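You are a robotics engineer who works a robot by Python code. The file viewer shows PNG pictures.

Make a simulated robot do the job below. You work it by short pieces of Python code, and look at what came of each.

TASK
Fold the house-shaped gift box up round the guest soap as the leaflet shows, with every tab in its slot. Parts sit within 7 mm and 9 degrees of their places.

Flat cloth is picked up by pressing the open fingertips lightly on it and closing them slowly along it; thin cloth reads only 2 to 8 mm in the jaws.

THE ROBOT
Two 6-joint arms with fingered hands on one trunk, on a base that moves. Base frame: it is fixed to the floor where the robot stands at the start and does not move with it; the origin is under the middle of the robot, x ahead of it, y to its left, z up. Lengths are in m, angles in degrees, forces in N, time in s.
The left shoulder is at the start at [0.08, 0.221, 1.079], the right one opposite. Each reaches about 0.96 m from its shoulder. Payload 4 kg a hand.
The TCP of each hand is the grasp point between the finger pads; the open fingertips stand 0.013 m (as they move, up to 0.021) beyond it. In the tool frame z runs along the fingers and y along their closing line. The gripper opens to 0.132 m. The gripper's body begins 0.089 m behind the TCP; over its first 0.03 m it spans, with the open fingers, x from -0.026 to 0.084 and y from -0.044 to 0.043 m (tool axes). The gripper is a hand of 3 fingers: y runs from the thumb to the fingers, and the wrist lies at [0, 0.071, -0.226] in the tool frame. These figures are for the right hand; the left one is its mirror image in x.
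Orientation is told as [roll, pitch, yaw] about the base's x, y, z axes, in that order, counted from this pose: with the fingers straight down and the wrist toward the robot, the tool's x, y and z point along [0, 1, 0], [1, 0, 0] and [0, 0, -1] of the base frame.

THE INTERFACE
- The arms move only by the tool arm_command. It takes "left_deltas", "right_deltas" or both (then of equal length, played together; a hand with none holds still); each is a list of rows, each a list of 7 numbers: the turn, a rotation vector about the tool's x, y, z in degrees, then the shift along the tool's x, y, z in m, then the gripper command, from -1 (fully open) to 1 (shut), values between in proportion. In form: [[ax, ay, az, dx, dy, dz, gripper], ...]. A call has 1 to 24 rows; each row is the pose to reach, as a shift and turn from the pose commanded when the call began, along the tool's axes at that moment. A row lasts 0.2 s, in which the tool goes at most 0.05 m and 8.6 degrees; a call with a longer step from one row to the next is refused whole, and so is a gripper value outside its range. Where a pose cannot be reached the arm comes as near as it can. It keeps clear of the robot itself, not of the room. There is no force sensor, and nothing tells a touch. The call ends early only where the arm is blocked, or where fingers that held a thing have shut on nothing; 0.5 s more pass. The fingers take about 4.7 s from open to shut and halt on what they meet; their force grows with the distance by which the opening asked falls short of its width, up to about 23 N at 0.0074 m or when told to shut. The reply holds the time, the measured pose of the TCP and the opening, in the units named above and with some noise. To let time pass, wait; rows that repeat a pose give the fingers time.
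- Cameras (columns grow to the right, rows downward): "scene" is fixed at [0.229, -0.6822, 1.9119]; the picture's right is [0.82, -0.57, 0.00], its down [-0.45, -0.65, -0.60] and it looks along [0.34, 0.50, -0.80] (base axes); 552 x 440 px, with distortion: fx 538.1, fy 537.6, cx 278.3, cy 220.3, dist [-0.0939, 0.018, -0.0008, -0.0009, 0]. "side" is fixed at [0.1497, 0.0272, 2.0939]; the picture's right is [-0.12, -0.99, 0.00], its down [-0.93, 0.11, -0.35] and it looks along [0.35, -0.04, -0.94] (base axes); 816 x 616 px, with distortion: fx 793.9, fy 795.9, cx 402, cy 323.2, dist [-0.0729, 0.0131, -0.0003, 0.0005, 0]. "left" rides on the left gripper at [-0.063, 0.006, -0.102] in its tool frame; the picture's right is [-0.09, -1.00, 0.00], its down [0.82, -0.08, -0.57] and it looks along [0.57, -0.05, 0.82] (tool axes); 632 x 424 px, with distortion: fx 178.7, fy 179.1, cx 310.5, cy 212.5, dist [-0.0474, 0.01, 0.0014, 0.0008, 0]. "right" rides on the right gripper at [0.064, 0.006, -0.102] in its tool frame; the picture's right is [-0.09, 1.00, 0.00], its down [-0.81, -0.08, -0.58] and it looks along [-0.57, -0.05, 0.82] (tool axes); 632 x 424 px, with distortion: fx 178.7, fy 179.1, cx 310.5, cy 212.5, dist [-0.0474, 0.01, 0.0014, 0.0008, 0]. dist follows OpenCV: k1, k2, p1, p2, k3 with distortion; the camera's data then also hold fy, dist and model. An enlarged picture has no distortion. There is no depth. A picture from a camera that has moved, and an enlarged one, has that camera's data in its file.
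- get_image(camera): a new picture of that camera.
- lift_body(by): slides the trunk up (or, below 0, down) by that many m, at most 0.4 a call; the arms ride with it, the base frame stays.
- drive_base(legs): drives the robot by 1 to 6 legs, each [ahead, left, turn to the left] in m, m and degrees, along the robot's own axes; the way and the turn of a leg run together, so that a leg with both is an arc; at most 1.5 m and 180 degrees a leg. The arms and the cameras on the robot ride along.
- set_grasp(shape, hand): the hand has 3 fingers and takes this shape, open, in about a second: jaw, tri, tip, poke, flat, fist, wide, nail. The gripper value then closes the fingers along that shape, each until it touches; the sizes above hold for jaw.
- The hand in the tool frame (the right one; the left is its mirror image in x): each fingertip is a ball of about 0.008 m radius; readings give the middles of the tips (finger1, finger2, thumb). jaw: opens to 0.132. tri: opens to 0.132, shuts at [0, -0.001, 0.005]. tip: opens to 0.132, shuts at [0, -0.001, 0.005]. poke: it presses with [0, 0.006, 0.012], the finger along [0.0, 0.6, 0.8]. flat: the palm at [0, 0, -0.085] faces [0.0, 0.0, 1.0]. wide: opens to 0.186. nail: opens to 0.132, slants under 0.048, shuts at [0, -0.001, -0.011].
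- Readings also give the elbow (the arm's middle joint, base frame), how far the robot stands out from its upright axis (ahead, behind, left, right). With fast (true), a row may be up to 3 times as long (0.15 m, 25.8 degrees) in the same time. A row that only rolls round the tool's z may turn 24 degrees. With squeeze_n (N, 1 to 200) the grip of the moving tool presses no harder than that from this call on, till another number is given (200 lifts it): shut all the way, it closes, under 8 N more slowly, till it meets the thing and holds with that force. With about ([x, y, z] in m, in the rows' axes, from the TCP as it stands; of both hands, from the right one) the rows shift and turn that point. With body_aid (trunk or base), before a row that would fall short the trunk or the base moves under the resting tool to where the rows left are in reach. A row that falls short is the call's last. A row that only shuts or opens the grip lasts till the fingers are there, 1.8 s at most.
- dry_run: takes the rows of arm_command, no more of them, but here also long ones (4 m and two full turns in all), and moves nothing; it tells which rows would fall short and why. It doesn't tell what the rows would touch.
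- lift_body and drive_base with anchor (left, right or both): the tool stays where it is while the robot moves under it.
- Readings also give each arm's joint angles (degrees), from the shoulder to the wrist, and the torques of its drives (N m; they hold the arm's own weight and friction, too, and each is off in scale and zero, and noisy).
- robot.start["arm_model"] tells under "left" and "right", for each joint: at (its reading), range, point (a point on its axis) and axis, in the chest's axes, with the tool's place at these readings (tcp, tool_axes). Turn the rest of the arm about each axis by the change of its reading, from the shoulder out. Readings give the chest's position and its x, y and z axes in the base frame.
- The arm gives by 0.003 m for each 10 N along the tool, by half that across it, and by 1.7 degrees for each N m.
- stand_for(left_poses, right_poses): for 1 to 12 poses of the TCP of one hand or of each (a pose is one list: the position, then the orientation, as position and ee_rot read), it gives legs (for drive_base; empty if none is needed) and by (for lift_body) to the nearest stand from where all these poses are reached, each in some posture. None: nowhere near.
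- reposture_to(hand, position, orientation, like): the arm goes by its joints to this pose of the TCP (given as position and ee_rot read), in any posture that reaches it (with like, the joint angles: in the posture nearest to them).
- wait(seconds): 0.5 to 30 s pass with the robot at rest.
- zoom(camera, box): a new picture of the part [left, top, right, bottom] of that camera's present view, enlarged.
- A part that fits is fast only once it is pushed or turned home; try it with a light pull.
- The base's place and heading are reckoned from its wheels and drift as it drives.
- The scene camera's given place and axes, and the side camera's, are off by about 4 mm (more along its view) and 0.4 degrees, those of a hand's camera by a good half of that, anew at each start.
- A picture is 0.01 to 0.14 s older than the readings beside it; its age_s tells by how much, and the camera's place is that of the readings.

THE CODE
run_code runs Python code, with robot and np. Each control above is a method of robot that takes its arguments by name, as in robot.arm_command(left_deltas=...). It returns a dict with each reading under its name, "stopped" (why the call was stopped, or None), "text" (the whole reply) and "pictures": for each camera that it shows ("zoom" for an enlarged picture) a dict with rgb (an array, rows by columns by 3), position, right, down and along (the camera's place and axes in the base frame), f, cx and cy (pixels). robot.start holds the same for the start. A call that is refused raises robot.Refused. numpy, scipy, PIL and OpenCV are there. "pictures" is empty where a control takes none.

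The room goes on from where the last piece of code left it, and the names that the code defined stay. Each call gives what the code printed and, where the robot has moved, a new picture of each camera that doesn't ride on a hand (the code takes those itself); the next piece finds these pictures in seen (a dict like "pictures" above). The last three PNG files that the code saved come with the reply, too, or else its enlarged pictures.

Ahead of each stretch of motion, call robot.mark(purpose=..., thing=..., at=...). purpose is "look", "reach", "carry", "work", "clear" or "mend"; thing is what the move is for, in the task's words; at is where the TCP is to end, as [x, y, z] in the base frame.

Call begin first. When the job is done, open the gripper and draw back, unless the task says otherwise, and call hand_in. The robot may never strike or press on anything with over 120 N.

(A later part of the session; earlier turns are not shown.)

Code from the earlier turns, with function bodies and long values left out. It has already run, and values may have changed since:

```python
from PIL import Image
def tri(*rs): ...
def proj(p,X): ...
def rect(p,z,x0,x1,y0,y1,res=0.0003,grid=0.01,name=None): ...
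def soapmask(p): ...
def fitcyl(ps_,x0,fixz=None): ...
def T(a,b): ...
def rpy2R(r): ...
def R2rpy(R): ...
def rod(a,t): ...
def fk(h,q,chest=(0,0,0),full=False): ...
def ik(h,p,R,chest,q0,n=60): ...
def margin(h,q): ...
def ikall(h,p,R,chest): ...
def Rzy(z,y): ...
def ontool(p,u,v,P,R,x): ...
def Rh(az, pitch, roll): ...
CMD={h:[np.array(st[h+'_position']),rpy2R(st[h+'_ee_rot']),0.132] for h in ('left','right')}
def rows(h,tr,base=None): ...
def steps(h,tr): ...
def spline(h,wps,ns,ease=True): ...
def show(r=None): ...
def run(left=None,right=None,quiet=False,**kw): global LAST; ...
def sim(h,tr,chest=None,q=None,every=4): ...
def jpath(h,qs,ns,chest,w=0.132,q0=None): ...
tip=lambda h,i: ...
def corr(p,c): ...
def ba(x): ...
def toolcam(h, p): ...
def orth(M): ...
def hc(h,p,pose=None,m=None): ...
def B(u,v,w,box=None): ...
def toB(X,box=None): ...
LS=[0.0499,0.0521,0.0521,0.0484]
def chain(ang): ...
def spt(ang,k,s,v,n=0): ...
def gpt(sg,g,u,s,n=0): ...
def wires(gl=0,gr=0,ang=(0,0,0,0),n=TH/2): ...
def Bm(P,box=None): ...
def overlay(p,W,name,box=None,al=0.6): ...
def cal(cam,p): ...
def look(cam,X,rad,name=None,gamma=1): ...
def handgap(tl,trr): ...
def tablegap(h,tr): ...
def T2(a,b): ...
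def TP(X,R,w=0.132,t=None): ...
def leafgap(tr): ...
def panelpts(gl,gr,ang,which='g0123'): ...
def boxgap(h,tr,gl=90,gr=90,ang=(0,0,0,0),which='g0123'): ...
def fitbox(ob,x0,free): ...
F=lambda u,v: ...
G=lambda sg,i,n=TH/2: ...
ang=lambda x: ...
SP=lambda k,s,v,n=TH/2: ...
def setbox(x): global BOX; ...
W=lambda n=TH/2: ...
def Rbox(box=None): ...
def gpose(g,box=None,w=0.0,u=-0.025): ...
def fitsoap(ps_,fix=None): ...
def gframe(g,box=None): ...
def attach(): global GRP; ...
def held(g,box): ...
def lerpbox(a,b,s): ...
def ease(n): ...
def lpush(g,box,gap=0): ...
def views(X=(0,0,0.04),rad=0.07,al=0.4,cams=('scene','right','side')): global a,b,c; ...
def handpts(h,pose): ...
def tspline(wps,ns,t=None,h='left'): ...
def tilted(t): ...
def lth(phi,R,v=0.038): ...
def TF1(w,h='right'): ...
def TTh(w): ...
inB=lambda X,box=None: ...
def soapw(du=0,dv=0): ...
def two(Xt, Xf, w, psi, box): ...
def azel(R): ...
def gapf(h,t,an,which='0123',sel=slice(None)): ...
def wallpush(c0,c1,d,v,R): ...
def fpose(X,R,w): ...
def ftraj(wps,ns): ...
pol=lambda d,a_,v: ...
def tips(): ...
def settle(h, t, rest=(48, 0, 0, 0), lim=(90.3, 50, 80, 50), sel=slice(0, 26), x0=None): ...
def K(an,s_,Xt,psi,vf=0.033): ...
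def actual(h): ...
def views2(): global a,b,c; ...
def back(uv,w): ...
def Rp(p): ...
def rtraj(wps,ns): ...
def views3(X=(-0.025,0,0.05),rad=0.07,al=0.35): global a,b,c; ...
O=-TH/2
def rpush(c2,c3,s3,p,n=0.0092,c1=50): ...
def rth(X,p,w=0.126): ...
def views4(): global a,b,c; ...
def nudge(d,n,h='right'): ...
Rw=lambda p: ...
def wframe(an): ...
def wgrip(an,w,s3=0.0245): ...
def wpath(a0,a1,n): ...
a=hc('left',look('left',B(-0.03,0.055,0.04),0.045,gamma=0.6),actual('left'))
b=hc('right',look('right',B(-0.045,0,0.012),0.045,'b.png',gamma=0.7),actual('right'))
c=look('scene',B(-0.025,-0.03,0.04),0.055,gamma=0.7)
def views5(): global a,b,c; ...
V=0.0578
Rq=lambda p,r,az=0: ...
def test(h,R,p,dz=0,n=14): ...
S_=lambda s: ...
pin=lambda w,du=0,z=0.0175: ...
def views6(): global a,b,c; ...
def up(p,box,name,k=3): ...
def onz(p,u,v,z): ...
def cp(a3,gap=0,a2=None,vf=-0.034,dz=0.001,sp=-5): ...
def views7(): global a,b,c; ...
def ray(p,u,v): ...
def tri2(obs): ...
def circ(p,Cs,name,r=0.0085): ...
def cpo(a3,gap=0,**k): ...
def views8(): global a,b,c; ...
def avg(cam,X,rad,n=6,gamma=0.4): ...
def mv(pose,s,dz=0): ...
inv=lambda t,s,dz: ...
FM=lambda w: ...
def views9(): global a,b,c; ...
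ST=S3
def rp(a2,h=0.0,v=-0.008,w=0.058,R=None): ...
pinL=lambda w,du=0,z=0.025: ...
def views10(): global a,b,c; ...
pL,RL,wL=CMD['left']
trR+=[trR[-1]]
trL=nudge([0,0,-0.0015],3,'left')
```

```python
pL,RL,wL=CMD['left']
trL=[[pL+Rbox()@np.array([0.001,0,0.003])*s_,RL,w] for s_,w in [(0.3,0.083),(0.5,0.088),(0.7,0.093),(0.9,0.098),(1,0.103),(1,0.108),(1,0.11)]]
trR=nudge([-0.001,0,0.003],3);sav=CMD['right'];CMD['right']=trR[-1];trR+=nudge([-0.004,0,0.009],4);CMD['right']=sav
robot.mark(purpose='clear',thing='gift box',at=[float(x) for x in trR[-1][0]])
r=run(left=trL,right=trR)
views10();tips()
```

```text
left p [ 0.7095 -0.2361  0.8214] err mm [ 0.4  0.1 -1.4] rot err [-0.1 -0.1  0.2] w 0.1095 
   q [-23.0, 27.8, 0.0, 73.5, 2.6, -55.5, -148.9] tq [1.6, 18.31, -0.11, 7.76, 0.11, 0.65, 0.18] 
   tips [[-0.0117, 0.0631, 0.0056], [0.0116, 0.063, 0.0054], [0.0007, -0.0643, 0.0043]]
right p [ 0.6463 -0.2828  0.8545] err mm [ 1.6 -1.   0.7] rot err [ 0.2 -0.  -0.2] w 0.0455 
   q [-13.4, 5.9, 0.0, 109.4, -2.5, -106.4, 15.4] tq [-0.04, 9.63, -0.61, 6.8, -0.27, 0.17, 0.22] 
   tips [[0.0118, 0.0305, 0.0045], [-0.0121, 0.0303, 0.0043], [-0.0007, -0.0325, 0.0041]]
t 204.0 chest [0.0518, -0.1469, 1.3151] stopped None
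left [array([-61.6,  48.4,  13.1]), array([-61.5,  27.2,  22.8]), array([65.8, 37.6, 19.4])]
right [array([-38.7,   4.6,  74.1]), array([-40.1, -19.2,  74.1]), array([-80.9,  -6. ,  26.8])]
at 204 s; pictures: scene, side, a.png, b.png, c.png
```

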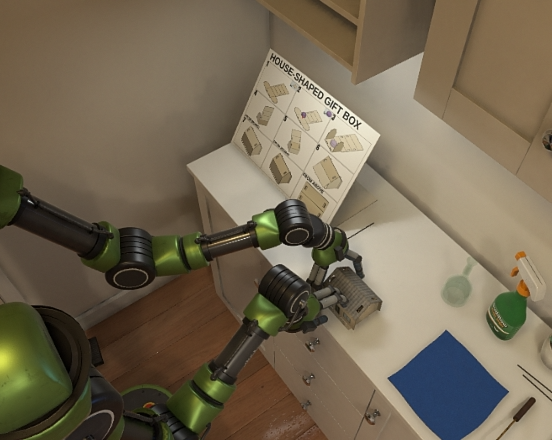

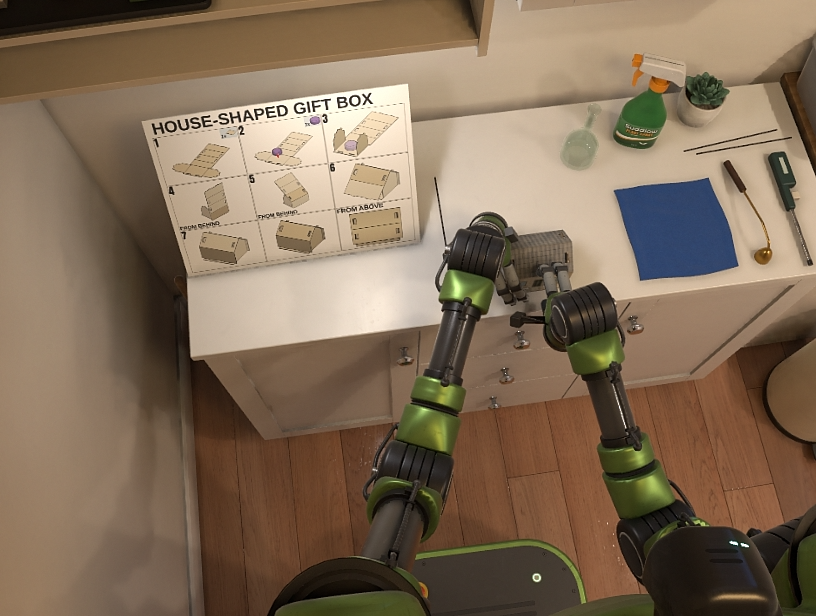

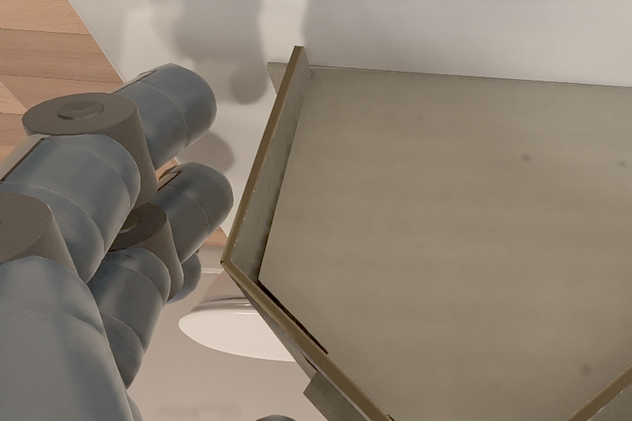

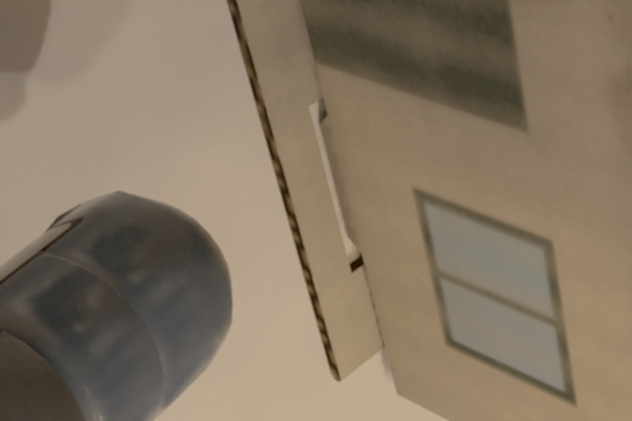

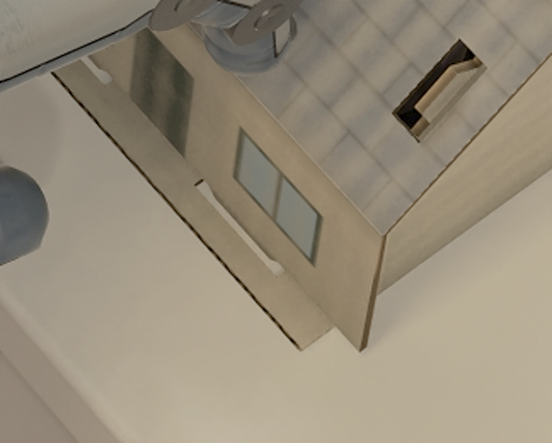

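```python
pL,RL,wL=CMD['left'];pR,RR,wR=CMD['right']
trL=spline('left',[(pL+np.array([0.001,0.04,0.02]),RL,0.125),(np.array([0.635,-0.11,0.92]),RL,0.132)],[5,9])
trR=spline('right',[(pR+np.array([-0.03,-0.006,0.025]),Rq(37,3),0.074),(np.array([0.53,-0.35,0.92]),Rq(24,15),0.132)],[5,10])
sim('left',trL,every=0);sim('right',trR,every=0)
ST.update(x=0.7105,yaw=0);setbox(ST)
g1,g2,g3,g4,g5,g6=boxgap('left',trL,ang=ang(ST)),boxgap('right',trR,ang=ang(ST)),handgap(trL,trR),tablegap('left',trL),tablegap('right',trR),leafgap(trL)
print(g1,g2,g3,g4,g5,g6,sep='\n')
assert min(g.min() for g in (g1,g2,g3,g4,g5,g6))>=2
robot.mark(purpose='clear',thing='gift box',at=[float(x) for x in trR[-1][0]])
r=run(left=trL,right=trR)
pa=look('side',B(0,0,0.04),0.08,'a.png',gamma=0.7)
ps=look('scene',B(0,0,0.04),0.085,'b.png',gamma=0.6)
pr=hc('right',look('right',B(-0.03,0,0.04),0.075,'c.png',gamma=0.65),actual('right'))
```

```text
left margin 14.6 err 0.0 max dq 4.5
right margin 8.9 err 2e-05 max dq 2.7
[  9  11  15  18  23  28  38  45  54  65  75  86  96 102]
[ 14  22  31  41  51  60  70  80  91 104 117 130 144 152 157]
[ 25  33  45  57  70  84  97 111 125 141 149 159 169 180 187]
[  6   9  13  18  24  30  37  46  55  67  81  93 103 108]
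[ 20  24  30  36  44  51  59  67  76  85  94 104 113 121 125]
[ 98  97  97  98  91  85  81  78  75  75  80  91 102 108]
left p [ 0.6354 -0.1087  0.9192] err mm [ 0.4  1.3 -0.8] rot err [-0.1 -0.1  0.2] w 0.1297 
   q [-11.6, 15.9, 0.0, 108.5, 10.5, -79.7, -157.3] tq [1.38, 14.15, -0.05, 7.45, 0.12, 0.48, 0.26] 
   tips [[-0.0116, 0.0733, 0.0049], [0.0118, 0.0741, 0.0044], [0.0003, -0.0746, 0.0038]]
right p [ 0.5308 -0.3515  0.9205] err mm [ 0.8 -1.5  0.5] rot err [0.2 0.2 0.2] w 0.1321 
   q [-0.1, -20.9, 0.0, 138.6, 9.6, -90.7, 12.0] tq [0.78, 0.91, -0.76, 6.84, -0.15, 0.56, 0.15] 
   tips [[0.0116, 0.0743, 0.0053], [-0.0117, 0.0739, 0.0065], [-0.0005, -0.0743, 0.0046]]
t 207.6 chest [0.0491, -0.1474, 1.3134] stopped None
at 208 s; pictures: scene, side, a.png, b.png, c.png
```

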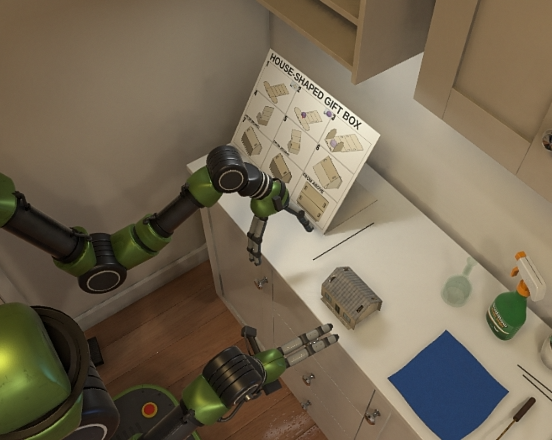

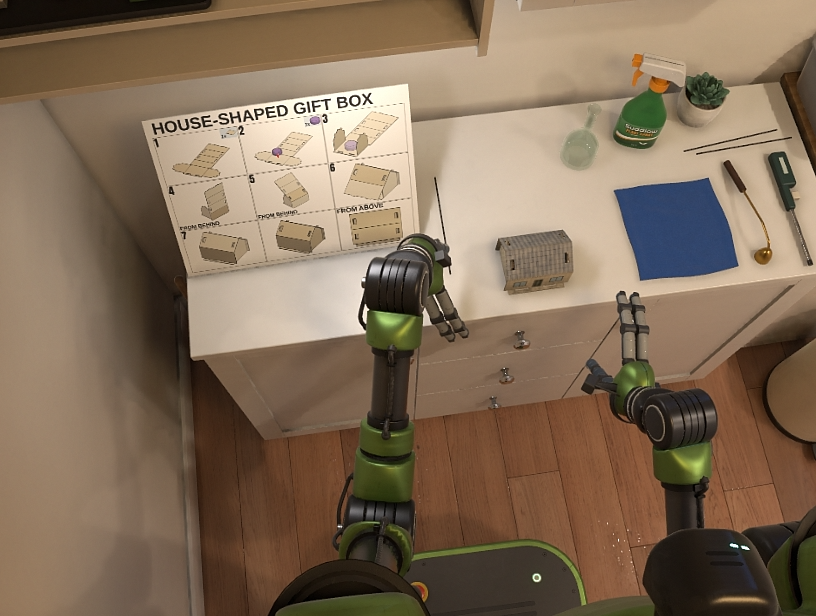

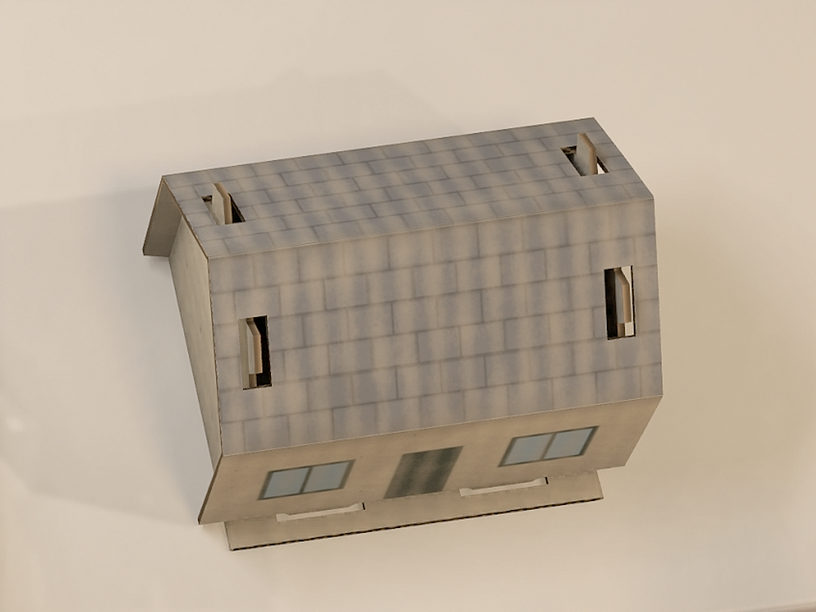

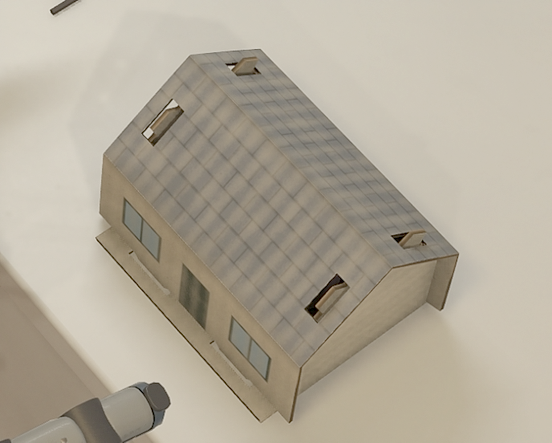

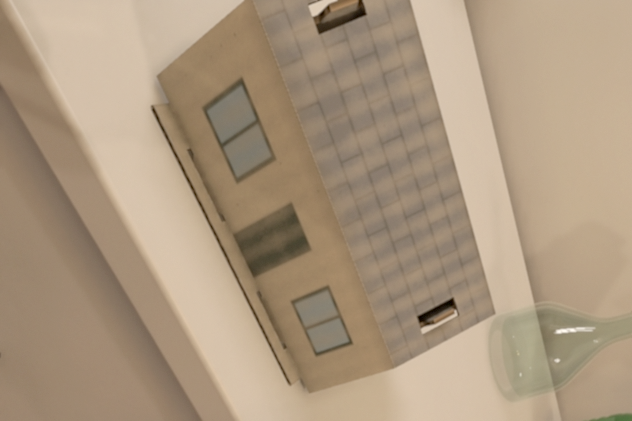

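```python
ob=[(pa,SP(2,0,V),208,258),(pa,SP(2,0,-V),653,197),(pa,SP(3,0,V,0),222,456),(pa,SP(3,0,-V,0),662,396),(pa,SP(3,LS[3],V,O),199,524),(pa,SP(3,LS[3],-V,O),623,466),(pa,SP(1,0,-V,O),593,118),(pa,SP(1,0,V,O),163,176),(pa,SP(0,0,V,0),143,254),(pa,F(-0.0481,0.0504),229,548),(pa,F(-0.0481,-0.0504),603,496),
(ps,SP(2,0,V,0),192,54),(ps,SP(2,0,-V),394,268),(ps,SP(3,0,-V),302,367),(ps,SP(3,0,V,O),104,153),(ps,SP(3,LS[3],-V,0),290,422),(ps,SP(1,0,-V,0),457,254),(ps,SP(1,0,V,O),260,49),(ps,SP(0,0,-V,0),441,310),(ps,F(-0.0481,0.0504),96,237),(ps,F(-0.0481,-0.0504),262,421)]
S2=fitbox(ob,ST,['x','y','yaw','a0','a1','a2','a3']);ST=S2;setbox(ST);print(chain(ang(ST))[0],sum(ang(ST)))
sx=Bm(spt(ang(ST),2,0.02,-0.049,0))
p=avg('scene',sx,0.03,n=10,gamma=0.35);overlay(p,soapw(),'a.png',al=0.25)
look('side',B(-0.04,0,0.003),0.047,'b.png',gamma=0.8)
s0=robot.start['pictures']['side']['rgb'];s1=robot.get_image(camera='side')['pictures']['side']['rgb']
Image.fromarray(np.vstack([s0[30:380],s1[30:380]])).save('c.png')
```

```text
{'x': 0.7144, 'y': -0.2751, 'yaw': 1.3838, 'a0': 91.6289, 'a1': 48.4109, 'a2': 79.1271, 'a3': 52.992} res mm [-0.3 -0.  -0.4  0.2  0.1 -0.3 -0.1 -0.4  0.   0.1  0.3 -0.   0.1  0.  -0.   0.  -0.4  0.8  0.5 -0.3 -0.3 -0.1 -0.6  0.6 -0.5 -0.4 -0.  -0.6 -0.2  0.2  0.1
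 -0.2  0.2  0.1  0.2 -0.   0.1  1.5  0.7 -0.4  0.1 -0.4]
[[ 0.0396  0.0008]
 [ 0.0382  0.0506]
 [-0.0018  0.0841]
 [-0.0421  0.0512]
 [-0.0403  0.0028]] 272.1589740916639
at 208 s; pictures: a.png, b.png, c.png
```

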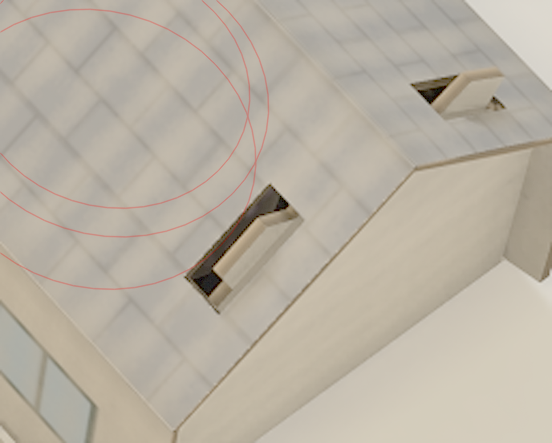

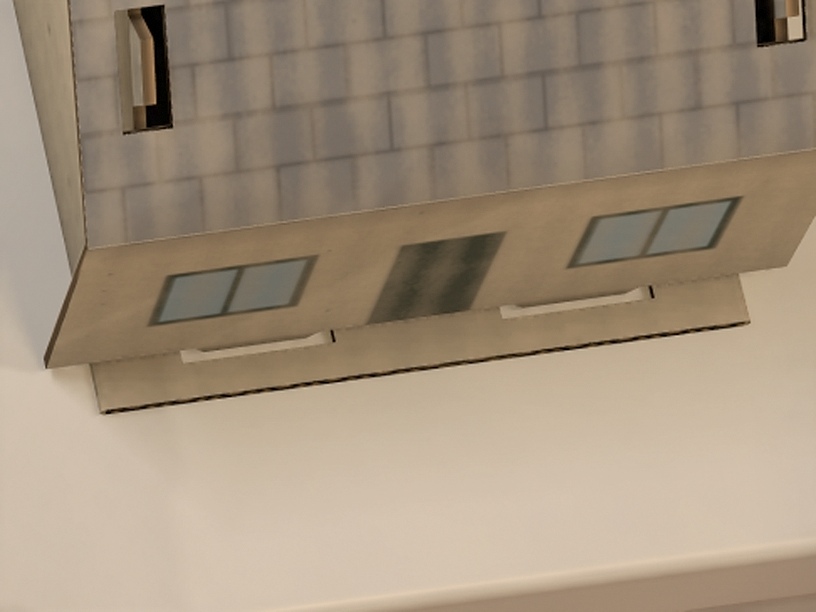

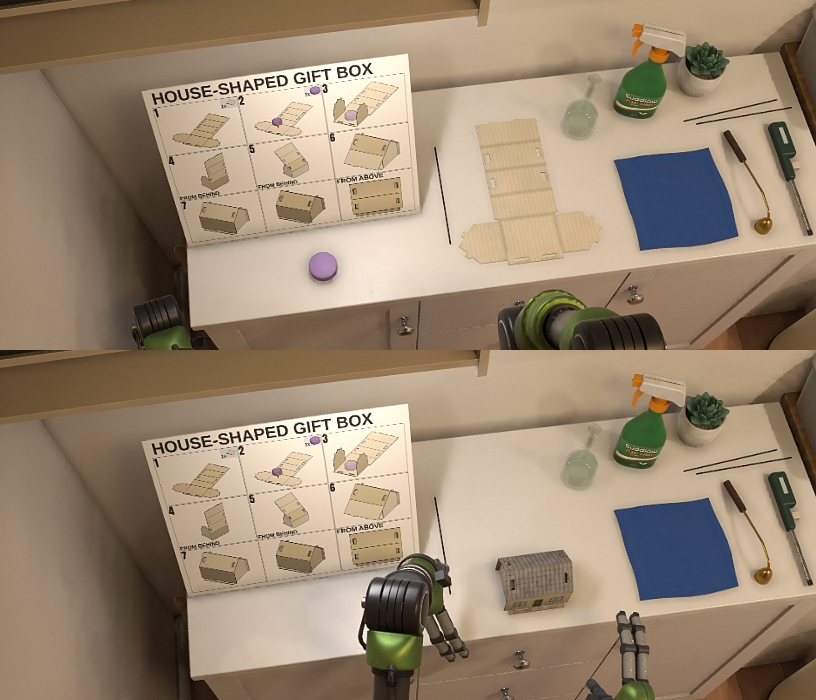

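Request:
hand_in()

```text
Handed in.
```

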